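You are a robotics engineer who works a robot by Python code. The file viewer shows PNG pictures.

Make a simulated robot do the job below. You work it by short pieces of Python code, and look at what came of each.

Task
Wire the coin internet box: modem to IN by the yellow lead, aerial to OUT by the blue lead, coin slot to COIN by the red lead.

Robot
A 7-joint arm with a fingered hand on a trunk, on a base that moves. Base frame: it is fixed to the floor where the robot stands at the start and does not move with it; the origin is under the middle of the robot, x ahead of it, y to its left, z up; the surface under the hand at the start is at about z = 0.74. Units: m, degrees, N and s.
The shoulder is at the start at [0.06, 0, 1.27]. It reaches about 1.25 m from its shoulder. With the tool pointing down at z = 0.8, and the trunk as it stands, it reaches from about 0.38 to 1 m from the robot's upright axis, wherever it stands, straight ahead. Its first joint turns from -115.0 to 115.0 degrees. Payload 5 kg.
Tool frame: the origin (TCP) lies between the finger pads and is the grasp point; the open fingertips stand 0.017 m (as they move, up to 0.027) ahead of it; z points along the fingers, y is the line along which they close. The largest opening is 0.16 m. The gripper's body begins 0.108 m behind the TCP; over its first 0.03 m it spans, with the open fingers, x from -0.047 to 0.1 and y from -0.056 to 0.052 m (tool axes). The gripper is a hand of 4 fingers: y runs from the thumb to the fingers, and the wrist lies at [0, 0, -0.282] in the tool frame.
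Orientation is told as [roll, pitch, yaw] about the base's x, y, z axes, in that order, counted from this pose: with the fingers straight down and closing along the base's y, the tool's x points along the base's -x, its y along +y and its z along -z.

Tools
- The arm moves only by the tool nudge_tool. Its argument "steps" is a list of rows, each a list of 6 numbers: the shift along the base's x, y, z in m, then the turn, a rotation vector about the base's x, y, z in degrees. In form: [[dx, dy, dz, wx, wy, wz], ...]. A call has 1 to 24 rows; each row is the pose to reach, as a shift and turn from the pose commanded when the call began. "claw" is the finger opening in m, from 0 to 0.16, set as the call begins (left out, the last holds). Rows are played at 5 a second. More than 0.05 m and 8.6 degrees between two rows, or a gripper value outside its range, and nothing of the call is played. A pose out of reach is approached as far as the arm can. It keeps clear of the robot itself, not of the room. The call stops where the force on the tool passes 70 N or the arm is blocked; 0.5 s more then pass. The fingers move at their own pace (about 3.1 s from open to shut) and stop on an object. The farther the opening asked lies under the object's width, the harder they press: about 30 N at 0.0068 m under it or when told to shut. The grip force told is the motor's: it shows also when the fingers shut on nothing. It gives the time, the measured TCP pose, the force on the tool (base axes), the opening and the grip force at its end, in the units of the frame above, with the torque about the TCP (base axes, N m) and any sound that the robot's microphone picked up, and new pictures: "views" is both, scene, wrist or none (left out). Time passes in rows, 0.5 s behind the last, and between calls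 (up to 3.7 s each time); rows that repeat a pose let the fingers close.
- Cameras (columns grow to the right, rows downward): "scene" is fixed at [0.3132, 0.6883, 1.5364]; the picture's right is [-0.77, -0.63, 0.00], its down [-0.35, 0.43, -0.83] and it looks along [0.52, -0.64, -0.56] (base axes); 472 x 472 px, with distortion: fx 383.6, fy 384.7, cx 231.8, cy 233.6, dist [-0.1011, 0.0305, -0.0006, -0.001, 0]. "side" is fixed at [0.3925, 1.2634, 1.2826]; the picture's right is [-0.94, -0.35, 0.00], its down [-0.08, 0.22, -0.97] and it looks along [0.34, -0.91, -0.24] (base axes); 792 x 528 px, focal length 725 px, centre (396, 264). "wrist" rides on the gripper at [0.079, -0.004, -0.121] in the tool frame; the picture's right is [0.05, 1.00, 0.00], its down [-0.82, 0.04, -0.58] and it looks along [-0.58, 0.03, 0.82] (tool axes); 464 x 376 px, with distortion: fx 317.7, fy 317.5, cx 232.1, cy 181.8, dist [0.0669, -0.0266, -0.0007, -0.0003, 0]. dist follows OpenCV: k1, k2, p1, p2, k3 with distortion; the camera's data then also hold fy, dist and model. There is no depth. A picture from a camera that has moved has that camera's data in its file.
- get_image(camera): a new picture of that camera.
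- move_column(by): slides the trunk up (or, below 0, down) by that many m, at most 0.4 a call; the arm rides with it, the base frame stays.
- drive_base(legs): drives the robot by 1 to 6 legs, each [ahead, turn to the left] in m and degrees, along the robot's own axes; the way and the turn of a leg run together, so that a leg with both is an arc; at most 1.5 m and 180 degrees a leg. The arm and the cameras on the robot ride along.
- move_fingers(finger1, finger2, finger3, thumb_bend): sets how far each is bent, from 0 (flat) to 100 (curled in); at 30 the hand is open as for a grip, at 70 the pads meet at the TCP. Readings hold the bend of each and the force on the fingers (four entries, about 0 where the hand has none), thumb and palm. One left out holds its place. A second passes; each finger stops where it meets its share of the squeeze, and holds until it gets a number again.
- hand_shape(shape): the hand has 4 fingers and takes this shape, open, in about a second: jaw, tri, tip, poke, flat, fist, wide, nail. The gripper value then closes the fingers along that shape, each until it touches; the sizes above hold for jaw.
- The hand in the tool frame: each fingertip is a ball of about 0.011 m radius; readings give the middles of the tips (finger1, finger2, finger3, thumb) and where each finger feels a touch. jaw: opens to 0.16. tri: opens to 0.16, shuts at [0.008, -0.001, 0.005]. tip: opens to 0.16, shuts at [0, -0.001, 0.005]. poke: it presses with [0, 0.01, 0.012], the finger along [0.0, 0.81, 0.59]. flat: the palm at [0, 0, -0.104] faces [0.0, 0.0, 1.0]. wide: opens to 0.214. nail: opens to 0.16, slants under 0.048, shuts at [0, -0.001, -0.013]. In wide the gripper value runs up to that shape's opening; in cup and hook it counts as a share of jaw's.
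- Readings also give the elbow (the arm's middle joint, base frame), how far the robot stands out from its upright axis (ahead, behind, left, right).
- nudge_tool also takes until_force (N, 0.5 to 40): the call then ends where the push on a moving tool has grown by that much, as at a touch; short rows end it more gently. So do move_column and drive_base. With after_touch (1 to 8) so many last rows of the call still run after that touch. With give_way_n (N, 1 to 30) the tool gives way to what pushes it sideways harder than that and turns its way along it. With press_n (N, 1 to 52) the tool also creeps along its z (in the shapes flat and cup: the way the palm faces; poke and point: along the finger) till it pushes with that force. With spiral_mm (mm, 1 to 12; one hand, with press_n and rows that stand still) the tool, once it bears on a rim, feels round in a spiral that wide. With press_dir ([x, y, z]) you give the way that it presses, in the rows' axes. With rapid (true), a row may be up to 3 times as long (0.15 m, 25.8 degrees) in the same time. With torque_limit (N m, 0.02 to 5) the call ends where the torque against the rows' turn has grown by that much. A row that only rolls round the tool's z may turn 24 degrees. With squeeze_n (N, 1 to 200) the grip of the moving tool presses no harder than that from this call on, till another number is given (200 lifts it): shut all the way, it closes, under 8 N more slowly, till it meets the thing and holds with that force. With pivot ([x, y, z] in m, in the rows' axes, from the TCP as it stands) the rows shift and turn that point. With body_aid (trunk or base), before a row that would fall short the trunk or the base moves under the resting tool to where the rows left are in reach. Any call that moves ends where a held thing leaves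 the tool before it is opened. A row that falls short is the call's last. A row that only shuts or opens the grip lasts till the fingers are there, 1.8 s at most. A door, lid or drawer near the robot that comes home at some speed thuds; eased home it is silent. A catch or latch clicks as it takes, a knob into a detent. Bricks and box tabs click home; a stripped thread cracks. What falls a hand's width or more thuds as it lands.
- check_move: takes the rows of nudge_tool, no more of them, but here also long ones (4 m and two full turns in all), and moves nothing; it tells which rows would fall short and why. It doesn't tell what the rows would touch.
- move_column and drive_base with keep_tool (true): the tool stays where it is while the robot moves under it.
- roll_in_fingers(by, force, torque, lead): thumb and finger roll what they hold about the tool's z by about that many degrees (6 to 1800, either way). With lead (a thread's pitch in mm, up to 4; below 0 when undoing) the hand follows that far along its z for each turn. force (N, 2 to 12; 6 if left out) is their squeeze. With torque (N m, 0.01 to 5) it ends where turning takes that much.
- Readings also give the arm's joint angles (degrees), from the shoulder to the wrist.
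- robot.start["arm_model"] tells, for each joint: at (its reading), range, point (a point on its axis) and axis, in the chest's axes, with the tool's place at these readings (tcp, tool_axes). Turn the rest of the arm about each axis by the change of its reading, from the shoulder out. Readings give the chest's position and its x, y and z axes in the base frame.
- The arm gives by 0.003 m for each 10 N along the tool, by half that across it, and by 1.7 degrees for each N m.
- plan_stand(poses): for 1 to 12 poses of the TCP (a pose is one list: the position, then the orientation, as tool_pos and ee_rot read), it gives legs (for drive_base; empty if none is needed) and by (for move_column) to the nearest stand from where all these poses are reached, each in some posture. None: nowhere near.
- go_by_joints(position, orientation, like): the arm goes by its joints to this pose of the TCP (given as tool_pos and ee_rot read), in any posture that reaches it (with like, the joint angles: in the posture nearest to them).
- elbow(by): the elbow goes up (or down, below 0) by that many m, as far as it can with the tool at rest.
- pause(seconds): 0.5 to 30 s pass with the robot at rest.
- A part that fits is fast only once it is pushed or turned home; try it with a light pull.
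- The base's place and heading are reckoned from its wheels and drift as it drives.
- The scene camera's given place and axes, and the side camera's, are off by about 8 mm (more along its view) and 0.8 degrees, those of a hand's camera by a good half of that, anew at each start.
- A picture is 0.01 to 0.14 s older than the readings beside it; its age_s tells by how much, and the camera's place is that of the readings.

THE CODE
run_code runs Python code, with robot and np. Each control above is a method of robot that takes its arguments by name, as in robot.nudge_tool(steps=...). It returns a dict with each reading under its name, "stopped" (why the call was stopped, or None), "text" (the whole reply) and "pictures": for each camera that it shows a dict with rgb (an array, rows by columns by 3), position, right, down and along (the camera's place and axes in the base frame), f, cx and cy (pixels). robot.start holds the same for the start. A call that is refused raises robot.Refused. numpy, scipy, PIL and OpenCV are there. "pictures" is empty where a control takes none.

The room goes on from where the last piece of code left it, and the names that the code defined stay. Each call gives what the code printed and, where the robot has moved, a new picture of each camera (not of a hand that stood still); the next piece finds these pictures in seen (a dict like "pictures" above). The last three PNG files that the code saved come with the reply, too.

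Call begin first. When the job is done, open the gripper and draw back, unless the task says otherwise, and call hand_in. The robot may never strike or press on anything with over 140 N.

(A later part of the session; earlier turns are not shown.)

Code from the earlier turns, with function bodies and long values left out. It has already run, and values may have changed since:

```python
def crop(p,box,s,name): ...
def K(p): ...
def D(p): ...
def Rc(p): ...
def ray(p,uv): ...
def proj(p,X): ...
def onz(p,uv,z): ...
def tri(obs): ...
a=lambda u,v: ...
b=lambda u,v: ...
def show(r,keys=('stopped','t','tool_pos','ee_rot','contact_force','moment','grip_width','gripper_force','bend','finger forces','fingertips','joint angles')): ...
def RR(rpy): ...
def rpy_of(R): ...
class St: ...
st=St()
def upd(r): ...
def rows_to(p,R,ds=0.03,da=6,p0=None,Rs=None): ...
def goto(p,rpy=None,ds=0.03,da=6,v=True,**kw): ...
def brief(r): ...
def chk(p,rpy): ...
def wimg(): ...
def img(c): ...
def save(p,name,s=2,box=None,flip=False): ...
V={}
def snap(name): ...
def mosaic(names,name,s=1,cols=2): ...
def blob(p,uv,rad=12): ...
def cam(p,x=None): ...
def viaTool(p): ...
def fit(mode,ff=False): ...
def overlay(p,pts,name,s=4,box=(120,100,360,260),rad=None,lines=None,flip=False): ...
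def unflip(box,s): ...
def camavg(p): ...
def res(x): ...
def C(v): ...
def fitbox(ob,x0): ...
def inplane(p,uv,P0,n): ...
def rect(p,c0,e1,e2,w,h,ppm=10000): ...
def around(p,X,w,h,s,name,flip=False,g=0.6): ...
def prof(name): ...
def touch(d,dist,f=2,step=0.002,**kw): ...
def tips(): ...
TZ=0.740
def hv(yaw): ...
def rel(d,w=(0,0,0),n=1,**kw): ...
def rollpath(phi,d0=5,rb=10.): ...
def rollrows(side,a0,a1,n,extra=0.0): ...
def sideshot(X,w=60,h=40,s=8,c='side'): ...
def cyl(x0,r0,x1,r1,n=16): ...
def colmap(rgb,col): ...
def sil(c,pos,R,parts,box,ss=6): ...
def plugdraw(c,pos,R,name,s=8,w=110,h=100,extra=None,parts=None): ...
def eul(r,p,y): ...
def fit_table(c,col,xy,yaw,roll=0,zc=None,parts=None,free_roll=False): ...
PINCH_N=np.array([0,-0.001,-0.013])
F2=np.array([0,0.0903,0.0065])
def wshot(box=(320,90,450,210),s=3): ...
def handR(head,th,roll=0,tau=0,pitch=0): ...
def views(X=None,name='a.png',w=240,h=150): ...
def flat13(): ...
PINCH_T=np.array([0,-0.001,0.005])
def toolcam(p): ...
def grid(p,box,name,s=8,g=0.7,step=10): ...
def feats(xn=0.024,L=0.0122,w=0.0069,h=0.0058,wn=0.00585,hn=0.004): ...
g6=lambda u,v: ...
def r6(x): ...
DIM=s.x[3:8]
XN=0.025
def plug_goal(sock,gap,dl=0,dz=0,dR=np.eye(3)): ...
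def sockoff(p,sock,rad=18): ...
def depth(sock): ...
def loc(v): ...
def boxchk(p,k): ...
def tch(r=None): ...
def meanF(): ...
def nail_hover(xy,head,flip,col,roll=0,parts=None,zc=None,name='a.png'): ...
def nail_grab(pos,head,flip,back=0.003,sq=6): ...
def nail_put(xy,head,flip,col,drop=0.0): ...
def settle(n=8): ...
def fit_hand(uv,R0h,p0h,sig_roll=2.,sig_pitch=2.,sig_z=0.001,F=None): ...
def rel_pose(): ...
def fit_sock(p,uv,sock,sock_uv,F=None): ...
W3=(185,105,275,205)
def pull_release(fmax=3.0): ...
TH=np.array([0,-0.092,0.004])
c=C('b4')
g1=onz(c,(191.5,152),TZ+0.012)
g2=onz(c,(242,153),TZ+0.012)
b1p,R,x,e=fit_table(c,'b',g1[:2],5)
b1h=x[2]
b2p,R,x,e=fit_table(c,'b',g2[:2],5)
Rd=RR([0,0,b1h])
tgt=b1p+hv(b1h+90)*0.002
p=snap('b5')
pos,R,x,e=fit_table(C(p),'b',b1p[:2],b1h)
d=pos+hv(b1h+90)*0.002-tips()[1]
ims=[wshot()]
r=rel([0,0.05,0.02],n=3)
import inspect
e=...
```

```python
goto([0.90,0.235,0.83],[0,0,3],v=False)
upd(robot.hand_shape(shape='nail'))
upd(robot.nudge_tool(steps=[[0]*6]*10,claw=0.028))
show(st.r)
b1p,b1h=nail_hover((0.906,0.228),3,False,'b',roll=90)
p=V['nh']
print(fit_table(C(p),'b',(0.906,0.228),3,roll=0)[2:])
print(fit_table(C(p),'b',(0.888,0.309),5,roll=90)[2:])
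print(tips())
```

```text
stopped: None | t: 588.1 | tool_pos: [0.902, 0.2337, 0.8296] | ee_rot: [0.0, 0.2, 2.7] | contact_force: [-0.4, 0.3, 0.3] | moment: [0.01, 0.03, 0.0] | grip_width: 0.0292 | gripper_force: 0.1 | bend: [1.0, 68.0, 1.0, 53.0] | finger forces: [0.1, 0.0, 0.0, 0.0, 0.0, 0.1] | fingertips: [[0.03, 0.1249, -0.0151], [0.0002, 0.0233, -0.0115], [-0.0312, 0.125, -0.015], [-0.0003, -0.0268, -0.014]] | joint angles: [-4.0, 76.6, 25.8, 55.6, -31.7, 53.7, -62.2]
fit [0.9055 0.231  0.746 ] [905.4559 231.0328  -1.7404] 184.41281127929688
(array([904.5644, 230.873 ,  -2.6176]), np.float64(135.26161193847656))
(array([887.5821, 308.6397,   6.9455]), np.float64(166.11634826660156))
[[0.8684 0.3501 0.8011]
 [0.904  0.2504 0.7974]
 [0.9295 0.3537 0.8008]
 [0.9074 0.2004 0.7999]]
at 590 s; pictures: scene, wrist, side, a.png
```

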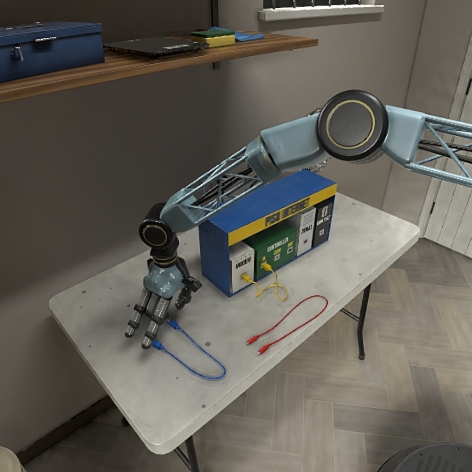

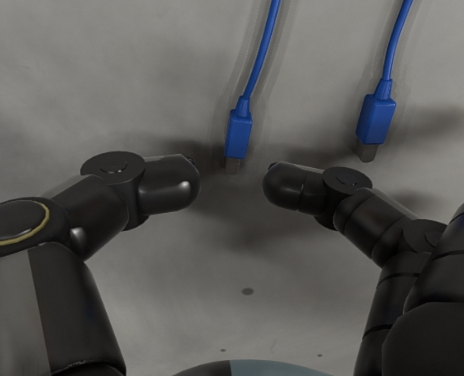

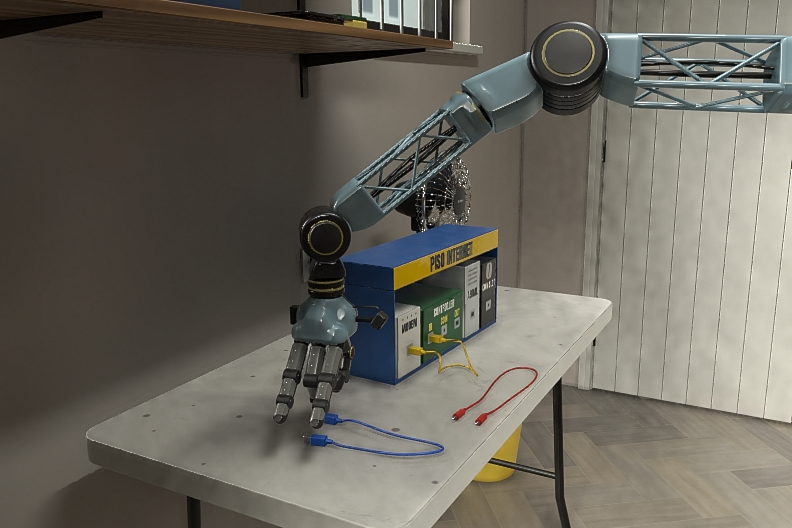

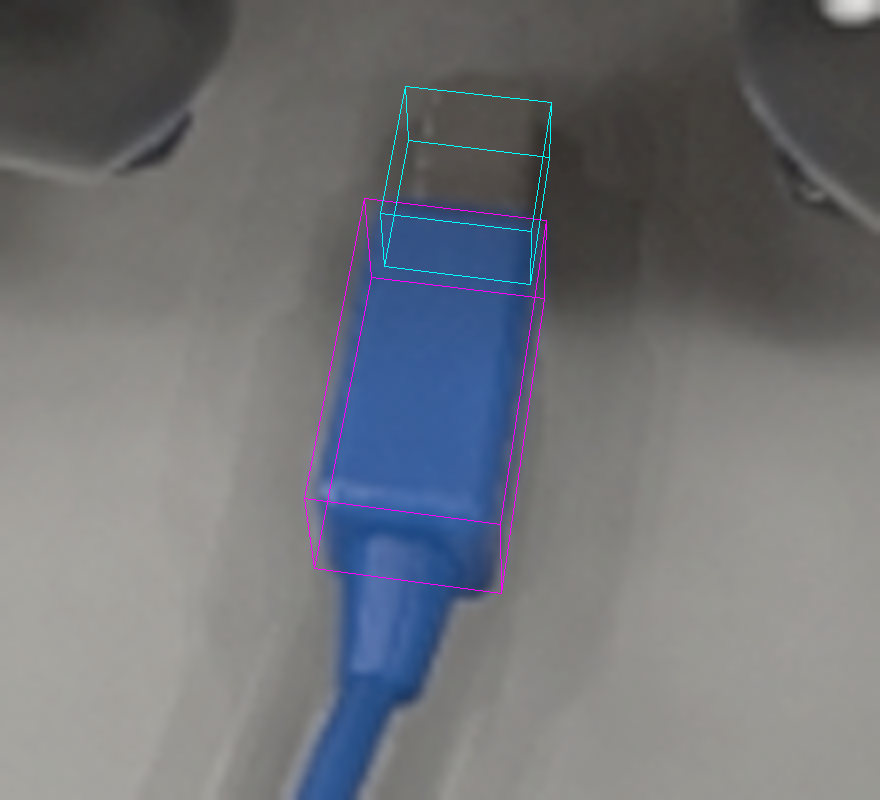

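```python
b1p=np.array([0.9046,0.2309,0.747]); b1h=-2.6
nail_grab(b1p,b1h,False)
upd(robot.nudge_tool(steps=[[0]*6]*3,claw=0.0,squeeze_n=10)); show(st.r)
print(chk([0.60,0.25,1.25],[0,0,-10]))
```

```text
[[0.8776 0.3579 0.7653]
 [0.9024 0.2564 0.7624]
 [0.9387 0.3551 0.7653]
 [0.9007 0.2049 0.7645]]
[0.9024 0.2304 0.74  ] [0.0, 1.7, 0.0, 0.0, 0.2, 0.0] ['touch: [-, [0.0007, 0.0187, -0.001], -, -]', 'stopped in row 16: the force on the tool changed by as much as was asked; the commanded po']
0.0094 [2.8, 4.0, 2.0, 0.0, 4.0, 0.0] ['mean force: [0.03, 0.49, 2.48]', 'touch: [[0.0306, 0.1167, 0.0009], [0.0005, 0.0041, -0.0127], [-0.0297, 0.1169, 0.0012], [0']
None 0.008 [0.0, 4.9, 0.0, 0.0, 4.9, 0.0] ['touch: [-, [-0.0003, 0.0037, -0.0116], -, [0.0002, -0.0089, -0.014]]']
stopped: None | t: 598.1 | tool_pos: [0.9008, 0.2315, 0.7623] | ee_rot: [-0.2, 0.0, -2.8] | contact_force: [-0.2, -1.2, -0.6] | moment: [0.02, 0.0, -0.01] | grip_width: 0.0075 | gripper_force: 10.5 | bend: [18.0, 74.0, 15.0, 58.0] | finger forces: [0.1, 8.6, 0.0, 0.0, 8.6, 0.1] | fingertips: [[0.0305, 0.1041, 0.0013], [0.0001, 0.0118, -0.0127], [-0.03, 0.1083, -0.0012], [0.0002, -0.0189, -0.014]] | joint angles: [-5.6, 82.5, 23.4, 51.2, -30.6, 51.2, -58.1]
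every row is in reach
fingertips at the last pose, as now bent (base frame): [[0.589, 0.357, 1.249], [0.603, 0.261, 1.262], [0.649, 0.35, 1.251], [0.597, 0.23, 1.264]]
at 598 s; pictures: scene, wrist, side, b.png
```

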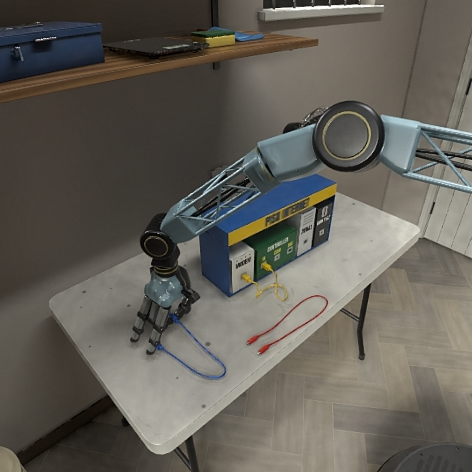

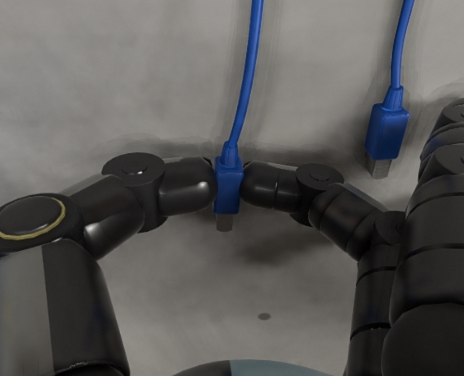

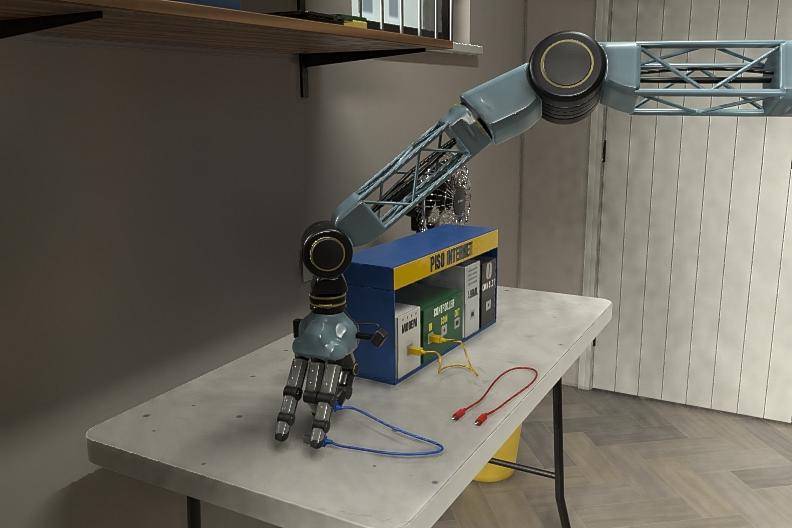

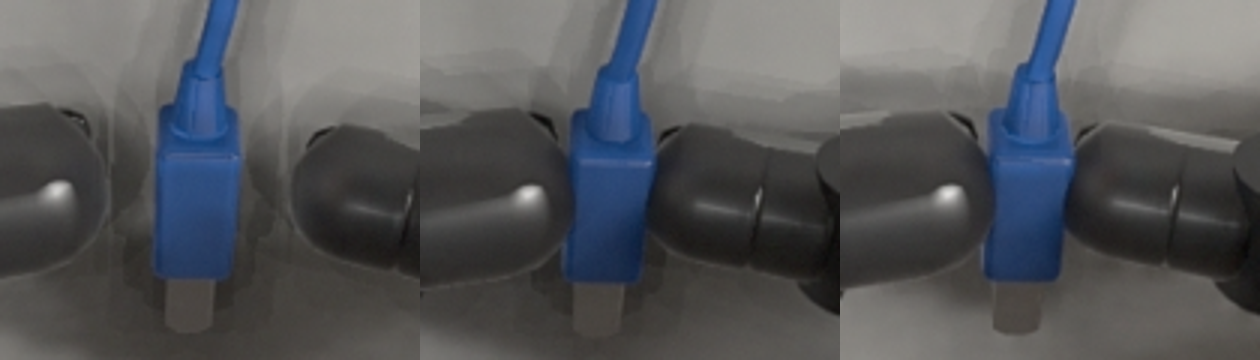

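```python
goto([0.84,0.25,0.86],[0,0,-5],ds=0.02,v=False)
goto([0.76,0.28,1.02],[0,0,-10],ds=0.02,v=False)
goto([0.73,0.28,1.12],[0,0,-14],ds=0.02,v=False)
ims=[sideshot([0.76,0.28,0.95],260,360,2)]
goto([0.72,0.27,1.26],[0,0,-14],ds=0.015)
upd(robot.pause(seconds=2))
ims.append(sideshot([0.76,0.28,0.95],260,360,2)); mosaic(ims,'a.png',1,2); show(st.r)
```

```text
stopped: None | t: 607.5 | tool_pos: [0.7226, 0.27, 1.2608] | ee_rot: [-0.1, 0.0, -13.8] | contact_force: [0.2, 0.2, -0.1] | grip_width: 0.0074 | gripper_force: 10.3 | joint angles: [-1.7, 31.4, 30.0, 85.7, -16.3, 67.4, -41.9] | elbow: [0.3525, 0.0292, 1.6852]
stopped: None | t: 609.6 | tool_pos: [0.7225, 0.27, 1.2607] | ee_rot: [-0.1, 0.1, -13.8] | contact_force: [0.8, -0.1, -1.5] | moment: [0.01, 0.0, -0.01] | grip_width: 0.0074 | gripper_force: 10.2 | bend: [18.0, 74.0, 15.0, 58.0] | finger forces: [0.0, 9.1, 0.1, 0.0, 9.0, 0.0] | fingertips: [[0.0302, 0.1032, 0.0017], [0.0001, 0.0118, -0.0127], [-0.03, 0.1083, -0.0012], [0.0002, -0.0189, -0.014]] | joint angles: [-1.7, 31.5, 30.0, 85.7, -16.3, 67.4, -41.8]
at 610 s; pictures: scene, wrist, side, a.png
```

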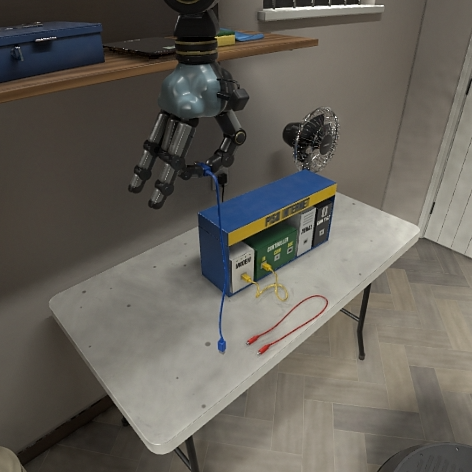

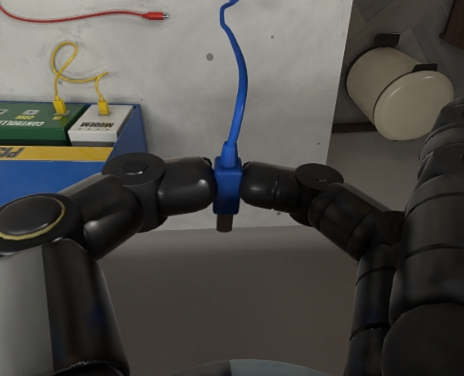

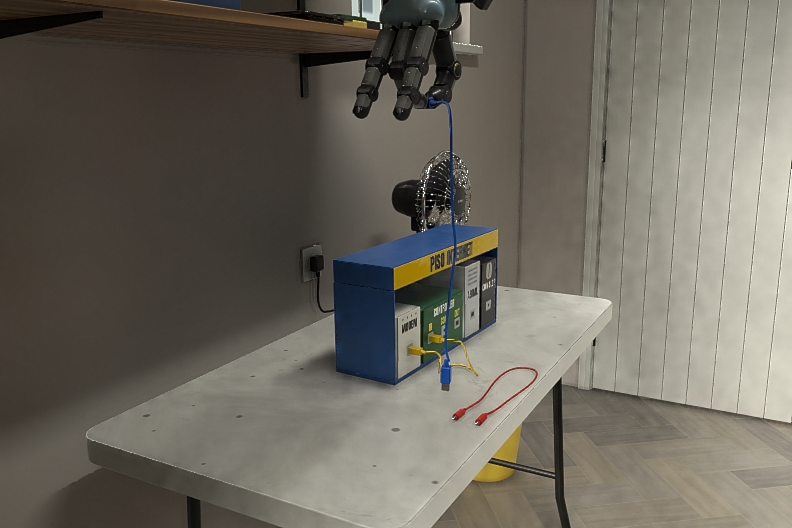

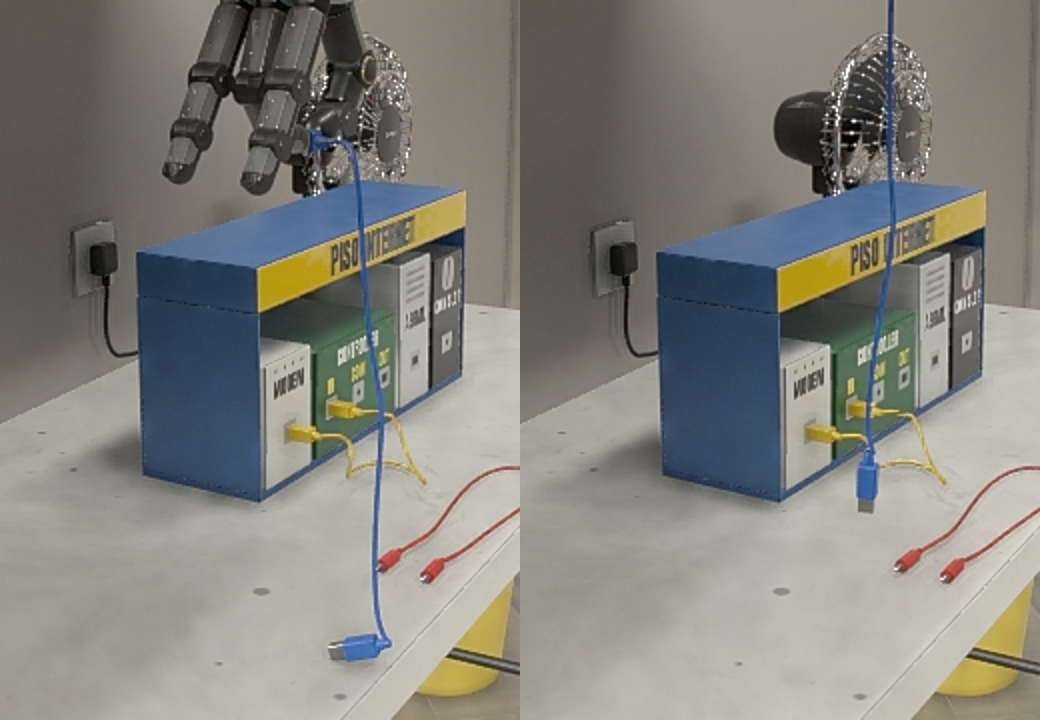

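```python
ps,pc=img('side'),img('scene')
X,e=tri([(ps,(445.5,390)),(pc,(222.5,354))]); print(X,e,X-st.p)
# calibration check of the fixed cameras on red plugs
print(tri([(ps,(459,414)),(pc,(253.5,340))]),tri([(ps,(481,419)),(pc,(264.5,348.5))]))
print(chk([0.69,-0.23,1.27],[0,0,-10]))
goto([0.69,0.15,1.28],[0,0,-10],ds=0.012,v=False)
goto([0.68,-0.23,1.28],[0,0,-10],ds=0.016,v=False)
upd(robot.pause(seconds=3)); show(st.r)
```

```text
[0.6826 0.2693 0.8336] [array([0.3, 0.2]), array([-0.2, -0.2])] [-0.0399 -0.0007 -0.4271]
(array([0.7038, 0.1152, 0.7231]), [array([-0.7, -0.4]), array([0.4, 0.3])]) (array([0.6633, 0.12  , 0.7228]), [array([-1. , -0.5]), array([0.5, 0.5])])
every row is in reach
fingertips at the last pose, as now bent (base frame): [[0.678, -0.124, 1.27], [0.691, -0.219, 1.282], [0.738, -0.13, 1.272], [0.685, -0.249, 1.284]]
stopped: None | t: 625.1 | tool_pos: [0.6781, -0.2297, 1.2798] | ee_rot: [0.0, 0.4, -9.9] | contact_force: [-0.8, -0.1, -1.4] | moment: [0.0, -0.01, 0.02] | grip_width: 0.0078 | gripper_force: 10.1 | bend: [18.0, 74.0, 15.0, 58.0] | finger forces: [0.0, 9.7, 0.0, 0.1, 9.8, 0.0] | fingertips: [[0.0302, 0.1032, 0.0017], [0.0001, 0.0118, -0.0127], [-0.03, 0.1083, -0.0012], [0.0002, -0.0189, -0.014]] | joint angles: [38.4, 23.6, 23.8, 93.7, -10.3, 65.2, -92.1]
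at 625 s; pictures: scene, wrist, side
```

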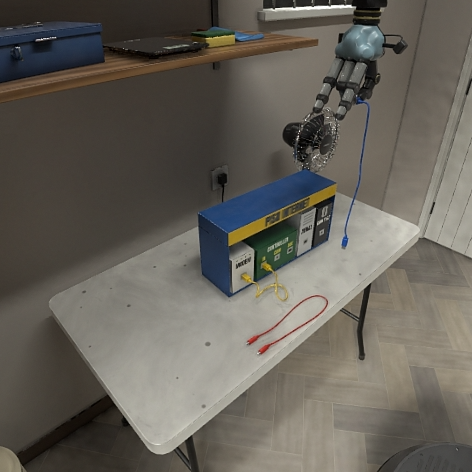

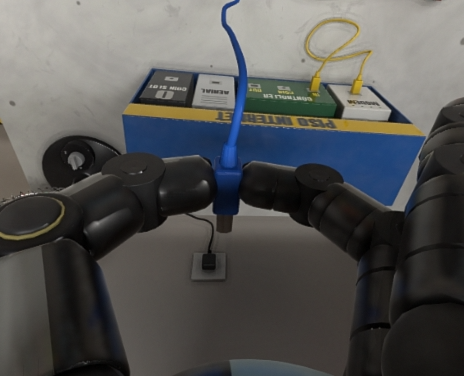

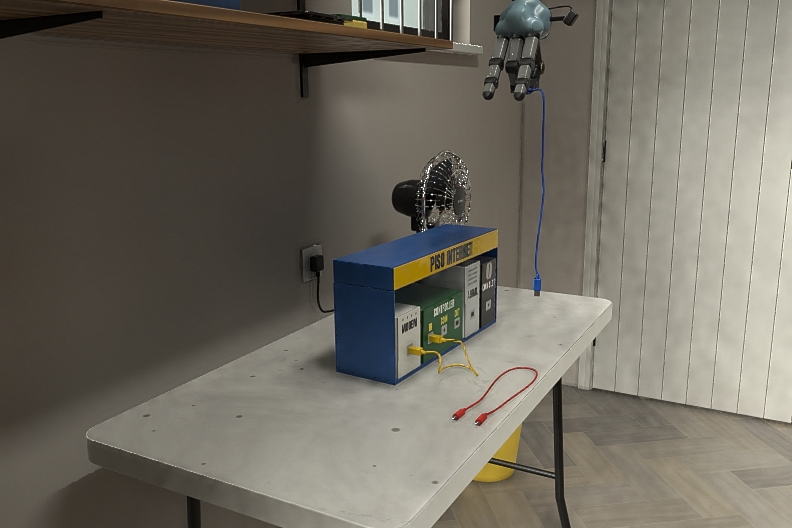

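```python
ims=[]
XB=[0.645,-0.26,0.77]
goto([0.685,-0.245,1.17],[0,0,-10],ds=0.008,v=False); upd(robot.pause(seconds=1)); ims.append(sideshot(XB,70,70,6))
goto([0.685,-0.25,1.148],[0,0,-10],ds=0.004,v=False); ims.append(sideshot(XB,70,70,6))
goto([0.682,-0.28,1.135],[0,0,-10],ds=0.005,v=False); ims.append(sideshot(XB,70,70,6))
goto([0.677,-0.32,1.115],[0,0,-10],ds=0.006,v=False); ims.append(sideshot(XB,70,70,6))
goto([0.672,-0.36,1.08],[0,0,-10],ds=0.006,v=False); ims.append(sideshot(XB,70,70,6))
mosaic(ims,'a.png',1,3); show(st.r)
```

```text
stopped: None | t: 638.3 | tool_pos: [0.6722, -0.3614, 1.0766] | ee_rot: [0.0, -0.2, -9.6] | contact_force: [0.8, -0.8, -0.2] | moment: [0.0, -0.02, 0.02] | grip_width: 0.0079 | gripper_force: 10.5 | bend: [18.0, 74.0, 15.0, 58.0] | finger forces: [0.1, 9.5, 0.0, 0.0, 9.5, 0.0] | fingertips: [[0.0302, 0.1032, 0.0017], [0.0001, 0.0118, -0.0127], [-0.03, 0.1083, -0.0012], [0.0002, -0.0189, -0.014]] | joint angles: [44.8, 39.9, 20.2, 94.7, -17.2, 48.4, -97.8]
at 638 s; pictures: scene, wrist, side, a.png
```

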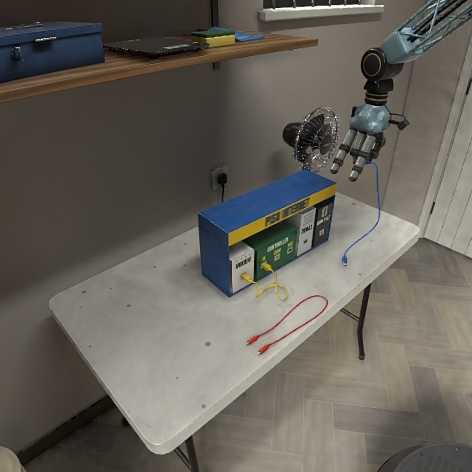

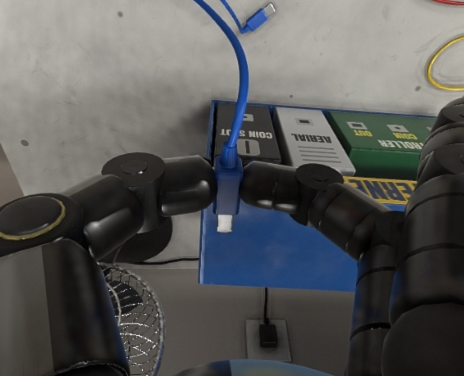

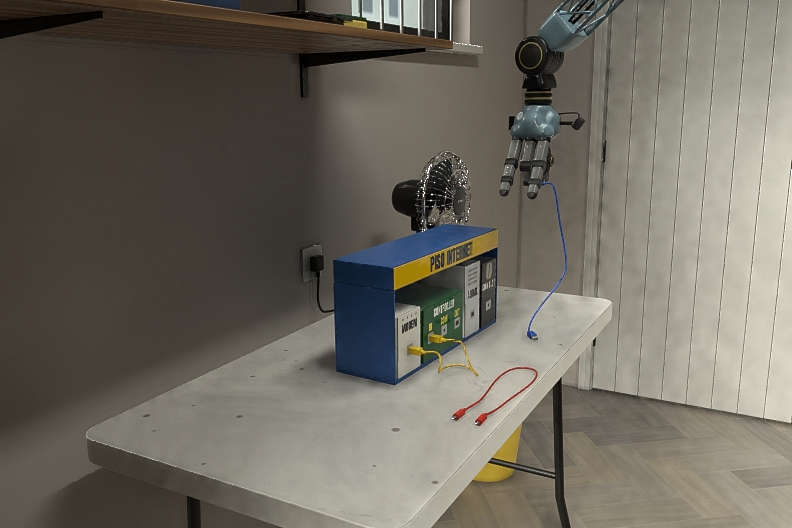

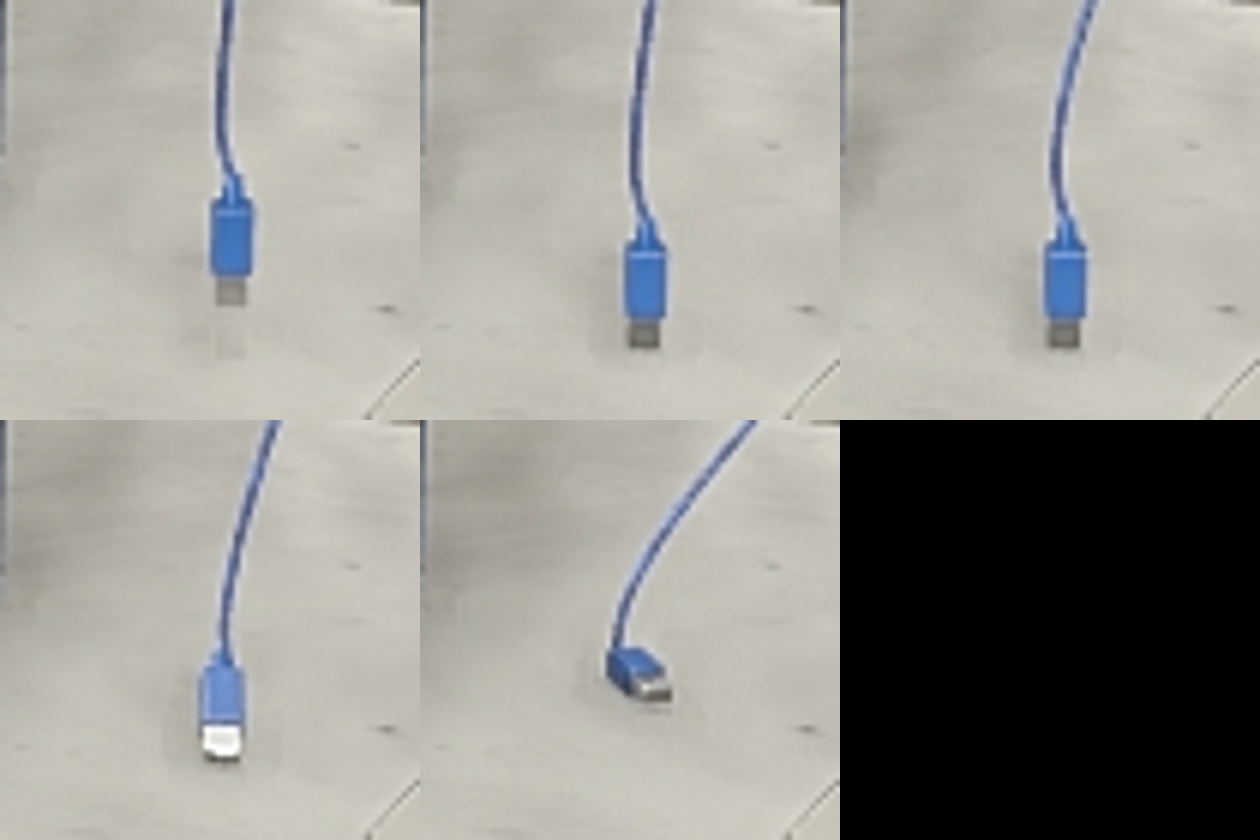

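```python
ims=[]
XB=[0.62,-0.42,0.80]
goto([0.655,-0.44,1.03],[0,0,-40],ds=0.008,da=3,v=False)
goto([0.63,-0.52,0.96],[0,0,-65],ds=0.008,da=3,v=False); ims.append(sideshot(XB,130,130,4,'scene'))
goto([0.605,-0.58,0.88],[0,0,-80],ds=0.008,da=3,v=False); ims.append(sideshot(XB,130,130,4,'scene'))
goto([0.59,-0.61,0.81],[0,0,-80],ds=0.008,da=3,v=False); ims.append(sideshot(XB,130,130,4,'scene'))
mosaic(ims,'a.png',1,3); show(st.r)
```

```text
stopped: None | t: 650.3 | tool_pos: [0.5913, -0.6078, 0.8095] | ee_rot: [-0.1, -0.1, -80.3] | contact_force: [-0.1, -0.3, 0.3] | moment: [-0.03, -0.01, 0.03] | grip_width: 0.0075 | gripper_force: 10.2 | bend: [18.0, 74.0, 15.0, 58.0] | finger forces: [0.0, 8.5, 0.0, 0.1, 8.5, 0.0] | fingertips: [[0.0302, 0.1032, 0.0017], [0.0001, 0.0118, -0.0127], [-0.03, 0.1083, -0.0012], [0.0002, -0.0189, -0.014]] | joint angles: [49.8, 68.6, 1.7, 71.8, -2.8, 39.5, -56.8]
at 650 s; pictures: scene, wrist, side, a.png
```

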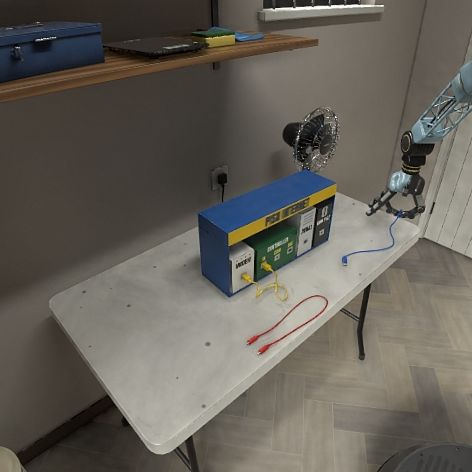

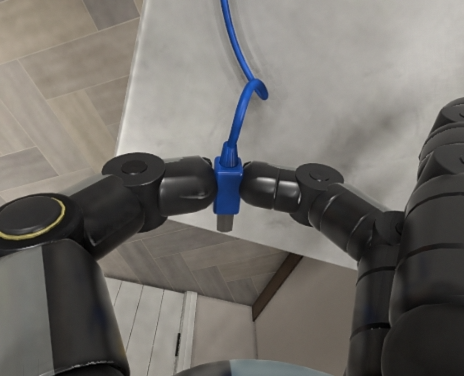

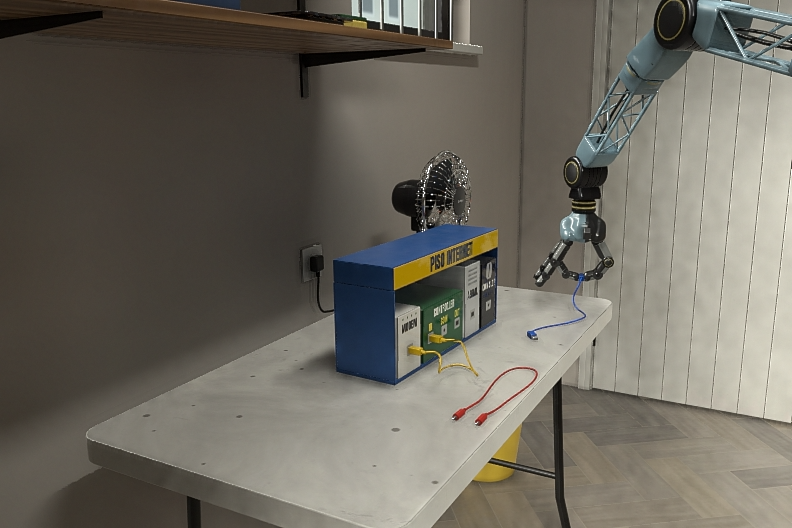

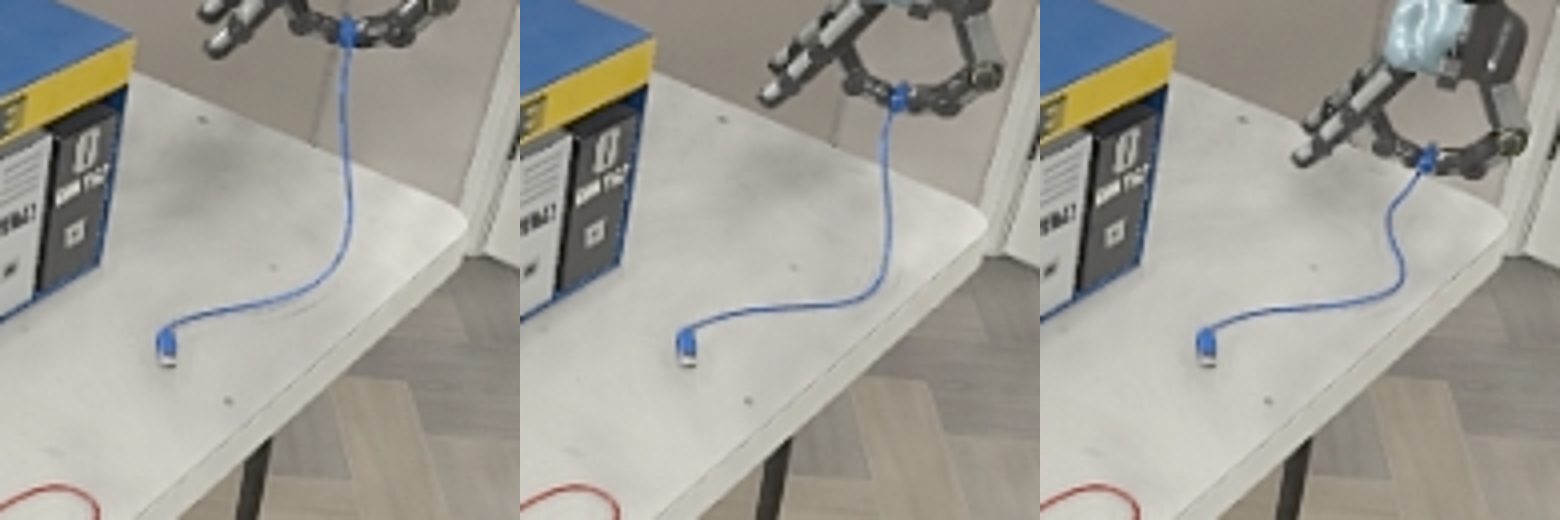

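```python
p=snap('e'); c=C(p)
E=[onz(c,uv,TZ) for uv in [(141.5,20),(130,85),(118,150)]]; print(E,[0.6105+0.1452*q[1] for q in E])
print([onz(c,uv,TZ) for uv in [(240,238),(350,268)]])
pos,hd=nail_put((0.578,-0.615),-80,False,'b')
show(st.r)
```

```text
[array([ 0.5302, -0.5663,  0.74  ]), array([ 0.5251, -0.605 ,  0.74  ]), array([ 0.5185, -0.6549,  0.74  ])] [np.float64(0.5282771773897057), np.float64(0.5226582053104334), np.float64(0.5154055530868116)]
[array([ 0.6261, -0.7236,  0.74  ]), array([ 0.7394, -0.74  ,  0.74  ])]
[ 0.5785 -0.6167  0.7505] [1.5, 8.4, 0.2, 0.0, 8.5, 0.0] ['touch: [[0.0308, 0.1021, 0.0102], [-0.0002, 0.0039, -0.0119], -, [-0.0001, -0.0094, -0.012', 'stopped in row 4: the force on the tool changed by as much as was asked; the commanded pos']
0 [ 0.5692 -0.6148  0.747 ] [ 569.2247 -614.7516  -72.0022] 627.34326171875
90 [ 0.5695 -0.6159  0.746 ] [ 569.4559 -615.8926  -73.3098] 546.9889526367188
stopped: None | t: 663.3 | tool_pos: [0.5784, -0.6149, 0.7861] | ee_rot: [-0.1, 0.0, -79.8] | contact_force: [-0.1, -0.7, 0.2] | moment: [-0.01, -0.02, -0.01] | grip_width: 0.0299 | gripper_force: 0.1 | bend: [1.0, 68.0, 2.0, 53.0] | finger forces: [0.1, 0.0, 0.0, 0.0, 0.1, 0.1] | fingertips: [[0.0301, 0.1247, -0.0154], [0.0001, 0.0244, -0.0117], [-0.0294, 0.1238, -0.0155], [0.0003, -0.0281, -0.0151]] | joint angles: [50.9, 70.5, 2.0, 71.3, -3.3, 38.2, -57.9]
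at 663 s; pictures: scene, wrist, side, a.png
```

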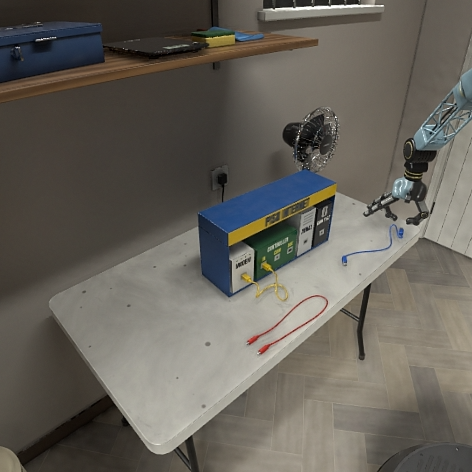

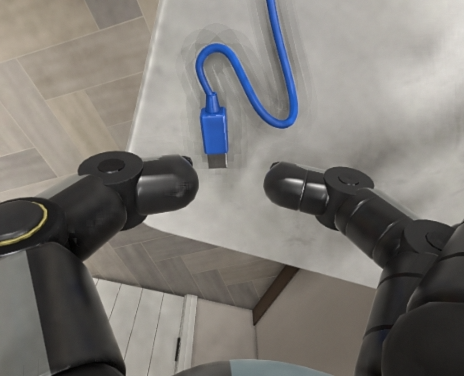

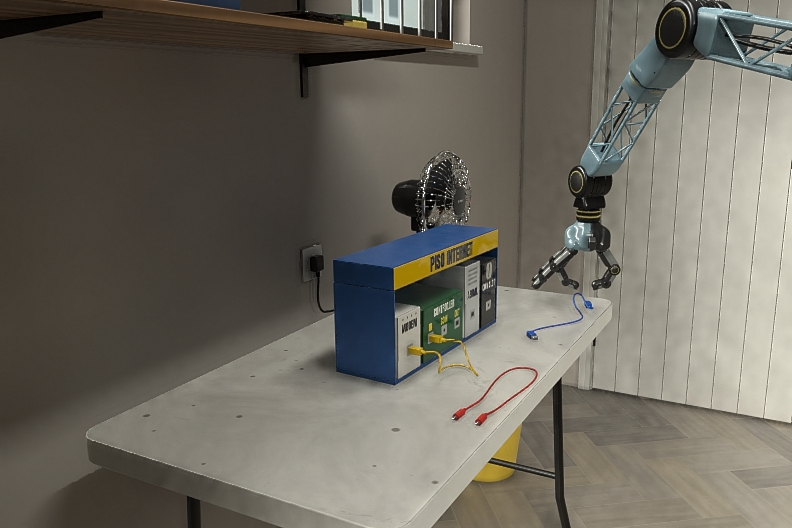

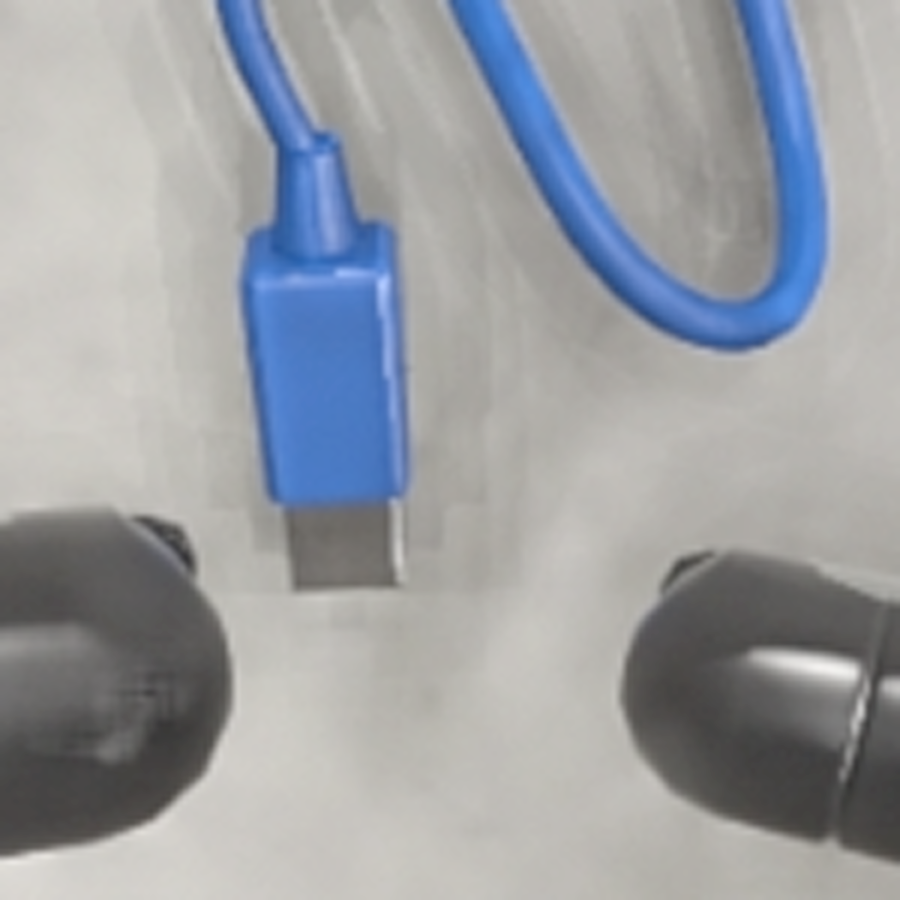

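```python
p1=V['np']
rel([0.05,0.03,0.03],n=4); p2=snap('np2')
mosaic(['np','np2'],'a.png',2,2)
mosaic([sideshot([0.59,-0.58,0.76],90,60,8)],'b.png',1,1)
```

```text
at 665 s; pictures: scene, wrist, side, a.png, b.png
```

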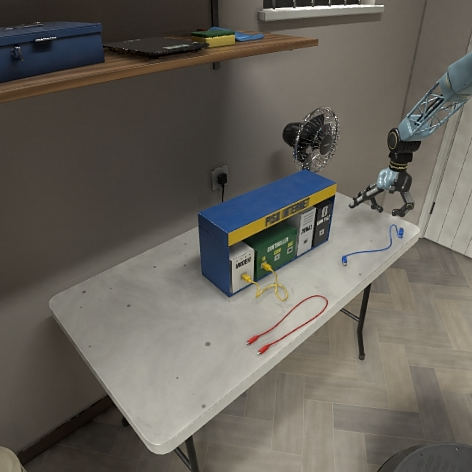

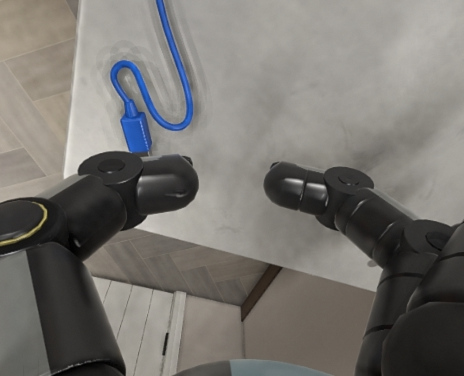

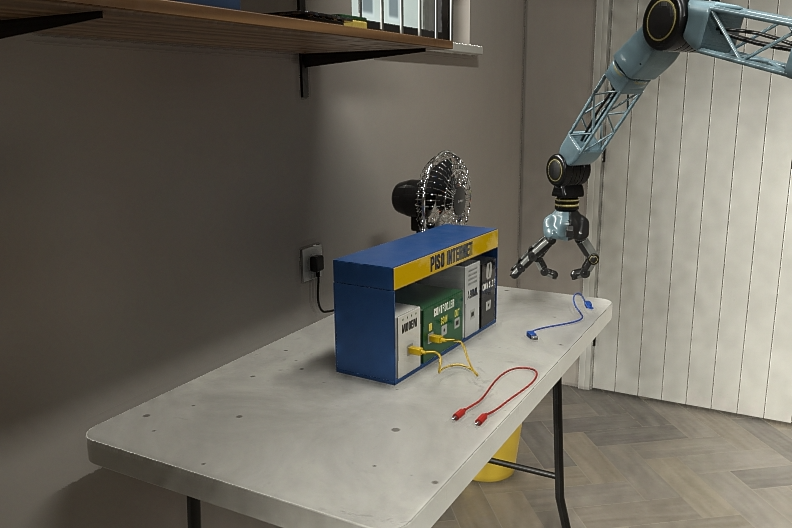

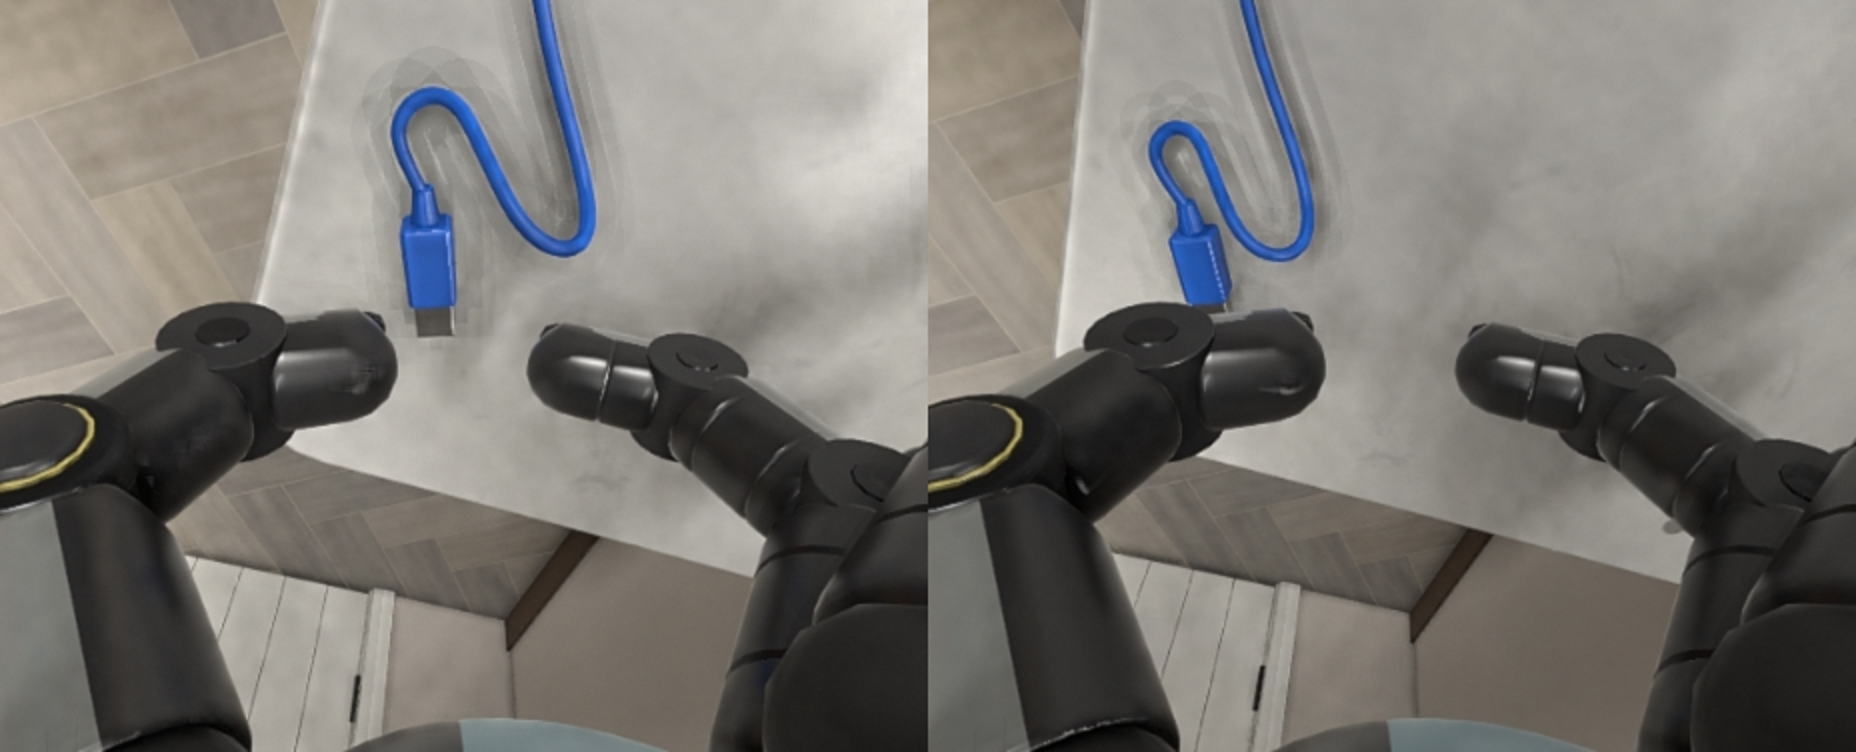

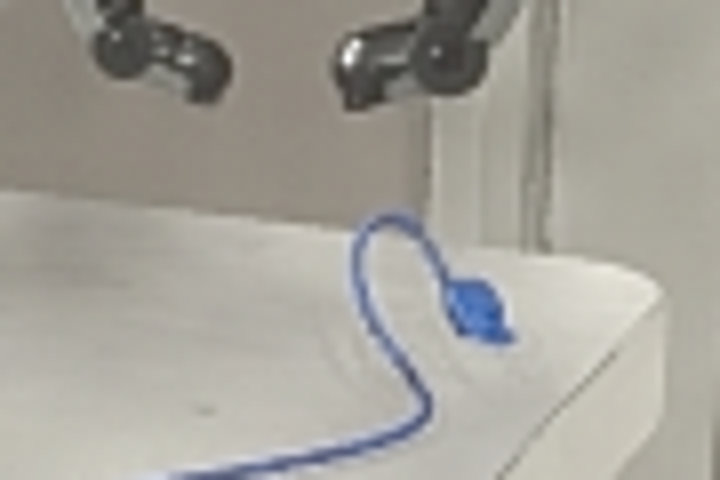

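```python
c1,c2=C('np'),C('np2')
for a_,b_ in [((283,124),(176,126.5)),((216,48),(124,64)),((211.5,93),(128.5,101))]:
    X,e=tri([(c1,a_),(c2,b_)]); d=X-pos; print(X,e,'ahead,left',d@hv(hd),d@hv(hd+90))
for cc in (c1,c2):
    print(fit_table(cc,'b',pos[:2],hd,roll=90)[2:])
```

```text
[ 0.5986 -0.5889  0.7777] [array([ 0. , -0.3]), array([0. , 0.3])] ahead,left -0.017428667153734454 0.03570139063067809
[ 0.561  -0.5701  0.7484] [array([0. , 0.2]), array([-0. , -0.1])] ahead,left -0.04626025341853927 0.005065961772807437
[ 0.5635 -0.595   0.7437] [array([0.1, 0.5]), array([-0.1, -0.4])] ahead,left -0.021705054208451622 0.0002584818847899566
(array([ 569.4342, -615.8951,  -73.2506]), np.float64(546.9197998046875))
(array([ 570.3184, -615.9717,  -73.6509]), np.float64(940.287353515625))
at 665 s; pictures: none, as the robot has not moved
```

```python
pos=np.array([0.5697,-0.6159,0.746]); hd=-73.4
goto([0.571,-0.622,0.80],[0,0,hd],ds=0.02,v=False)
nail_grab(pos,hd,False,back=-0.002)
upd(robot.nudge_tool(steps=[[0]*6]*3,claw=0.0,squeeze_n=10))
goto([0.56,-0.70,0.775],[0,0,-80],ds=0.008,v=False); show(st.r)
```

```text
[[ 0.6815 -0.5523  0.7653]
 [ 0.594  -0.6099  0.7622]
 [ 0.6977 -0.6096  0.7655]
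 [ 0.5437 -0.6248  0.7658]]
[ 0.5721 -0.6176  0.7393] [0.0, 0.5, 0.0, 0.0, 0.1, 0.0] ['touch: [-, [0.0015, 0.0198, -0.0008], -, -]', 'stopped in row 15: the force on the tool changed by as much as was asked; the commanded po']
0.0098 [2.8, 5.2, 2.9, 0.0, 5.3, 0.0] ['mean force: [1.19, 0.34, 3.27]', 'touch: [[0.0299, 0.1159, 0.0014], [-0.0003, 0.0059, -0.0124], [-0.0297, 0.1142, 0.0003], [']
None 0.0098 [0.0, 5.4, 0.0, 0.1, 5.4, 0.1] ['touch: [-, [-0.0001, 0.006, -0.0119], -, [0.0003, -0.0084, -0.014]]']
stopped: None | t: 677.9 | tool_pos: [0.5603, -0.7001, 0.7764] | ee_rot: [-0.1, 0.2, -80.1] | contact_force: [-0.6, 0.4, -0.1] | moment: [-0.02, -0.01, 0.0] | grip_width: 0.0094 | gripper_force: 9.9 | bend: [27.0, 73.0, 27.0, 57.0] | finger forces: [0.0, 8.9, 0.0, 0.1, 8.9, 0.0] | fingertips: [[0.0301, 0.0954, 0.0048], [-0.0003, 0.0131, -0.0127], [-0.0297, 0.0946, 0.0039], [-0.0002, -0.02, -0.0136]] | joint angles: [55.9, 77.6, 3.0, 55.9, -4.0, 46.7, -62.5]
at 678 s; pictures: scene, wrist, side, b.png
```

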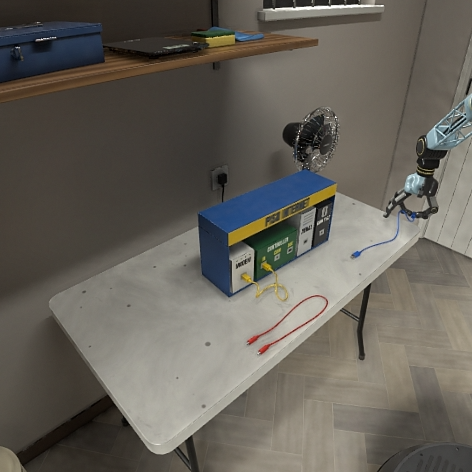

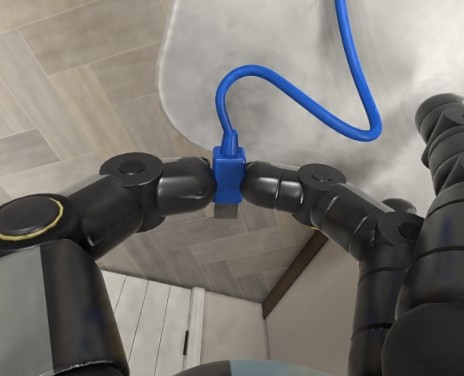

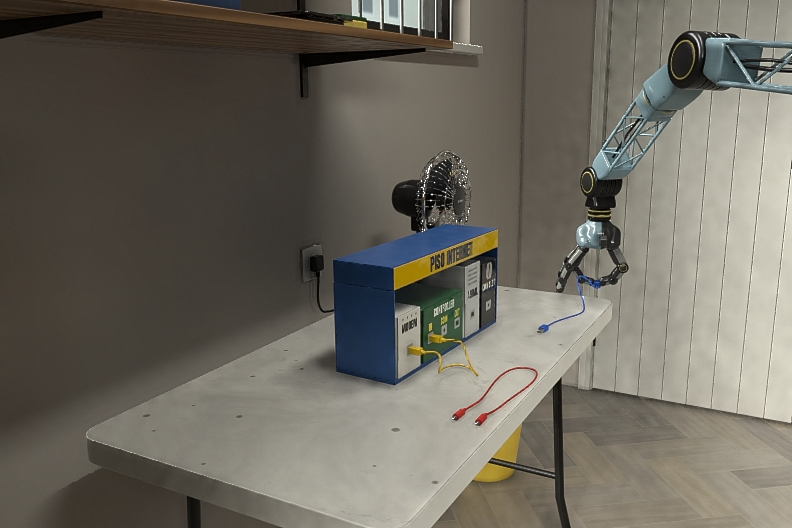

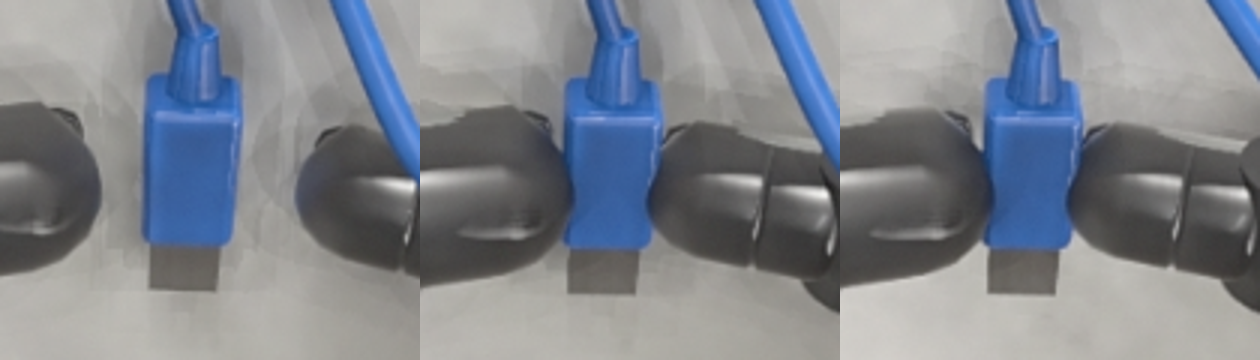

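```python
mosaic([sideshot([0.59,-0.62,0.77],110,90,7),sideshot([0.59,-0.62,0.77],110,90,7,'scene')],'a.png',1,2)
```

```text
at 678 s; pictures: a.png
```

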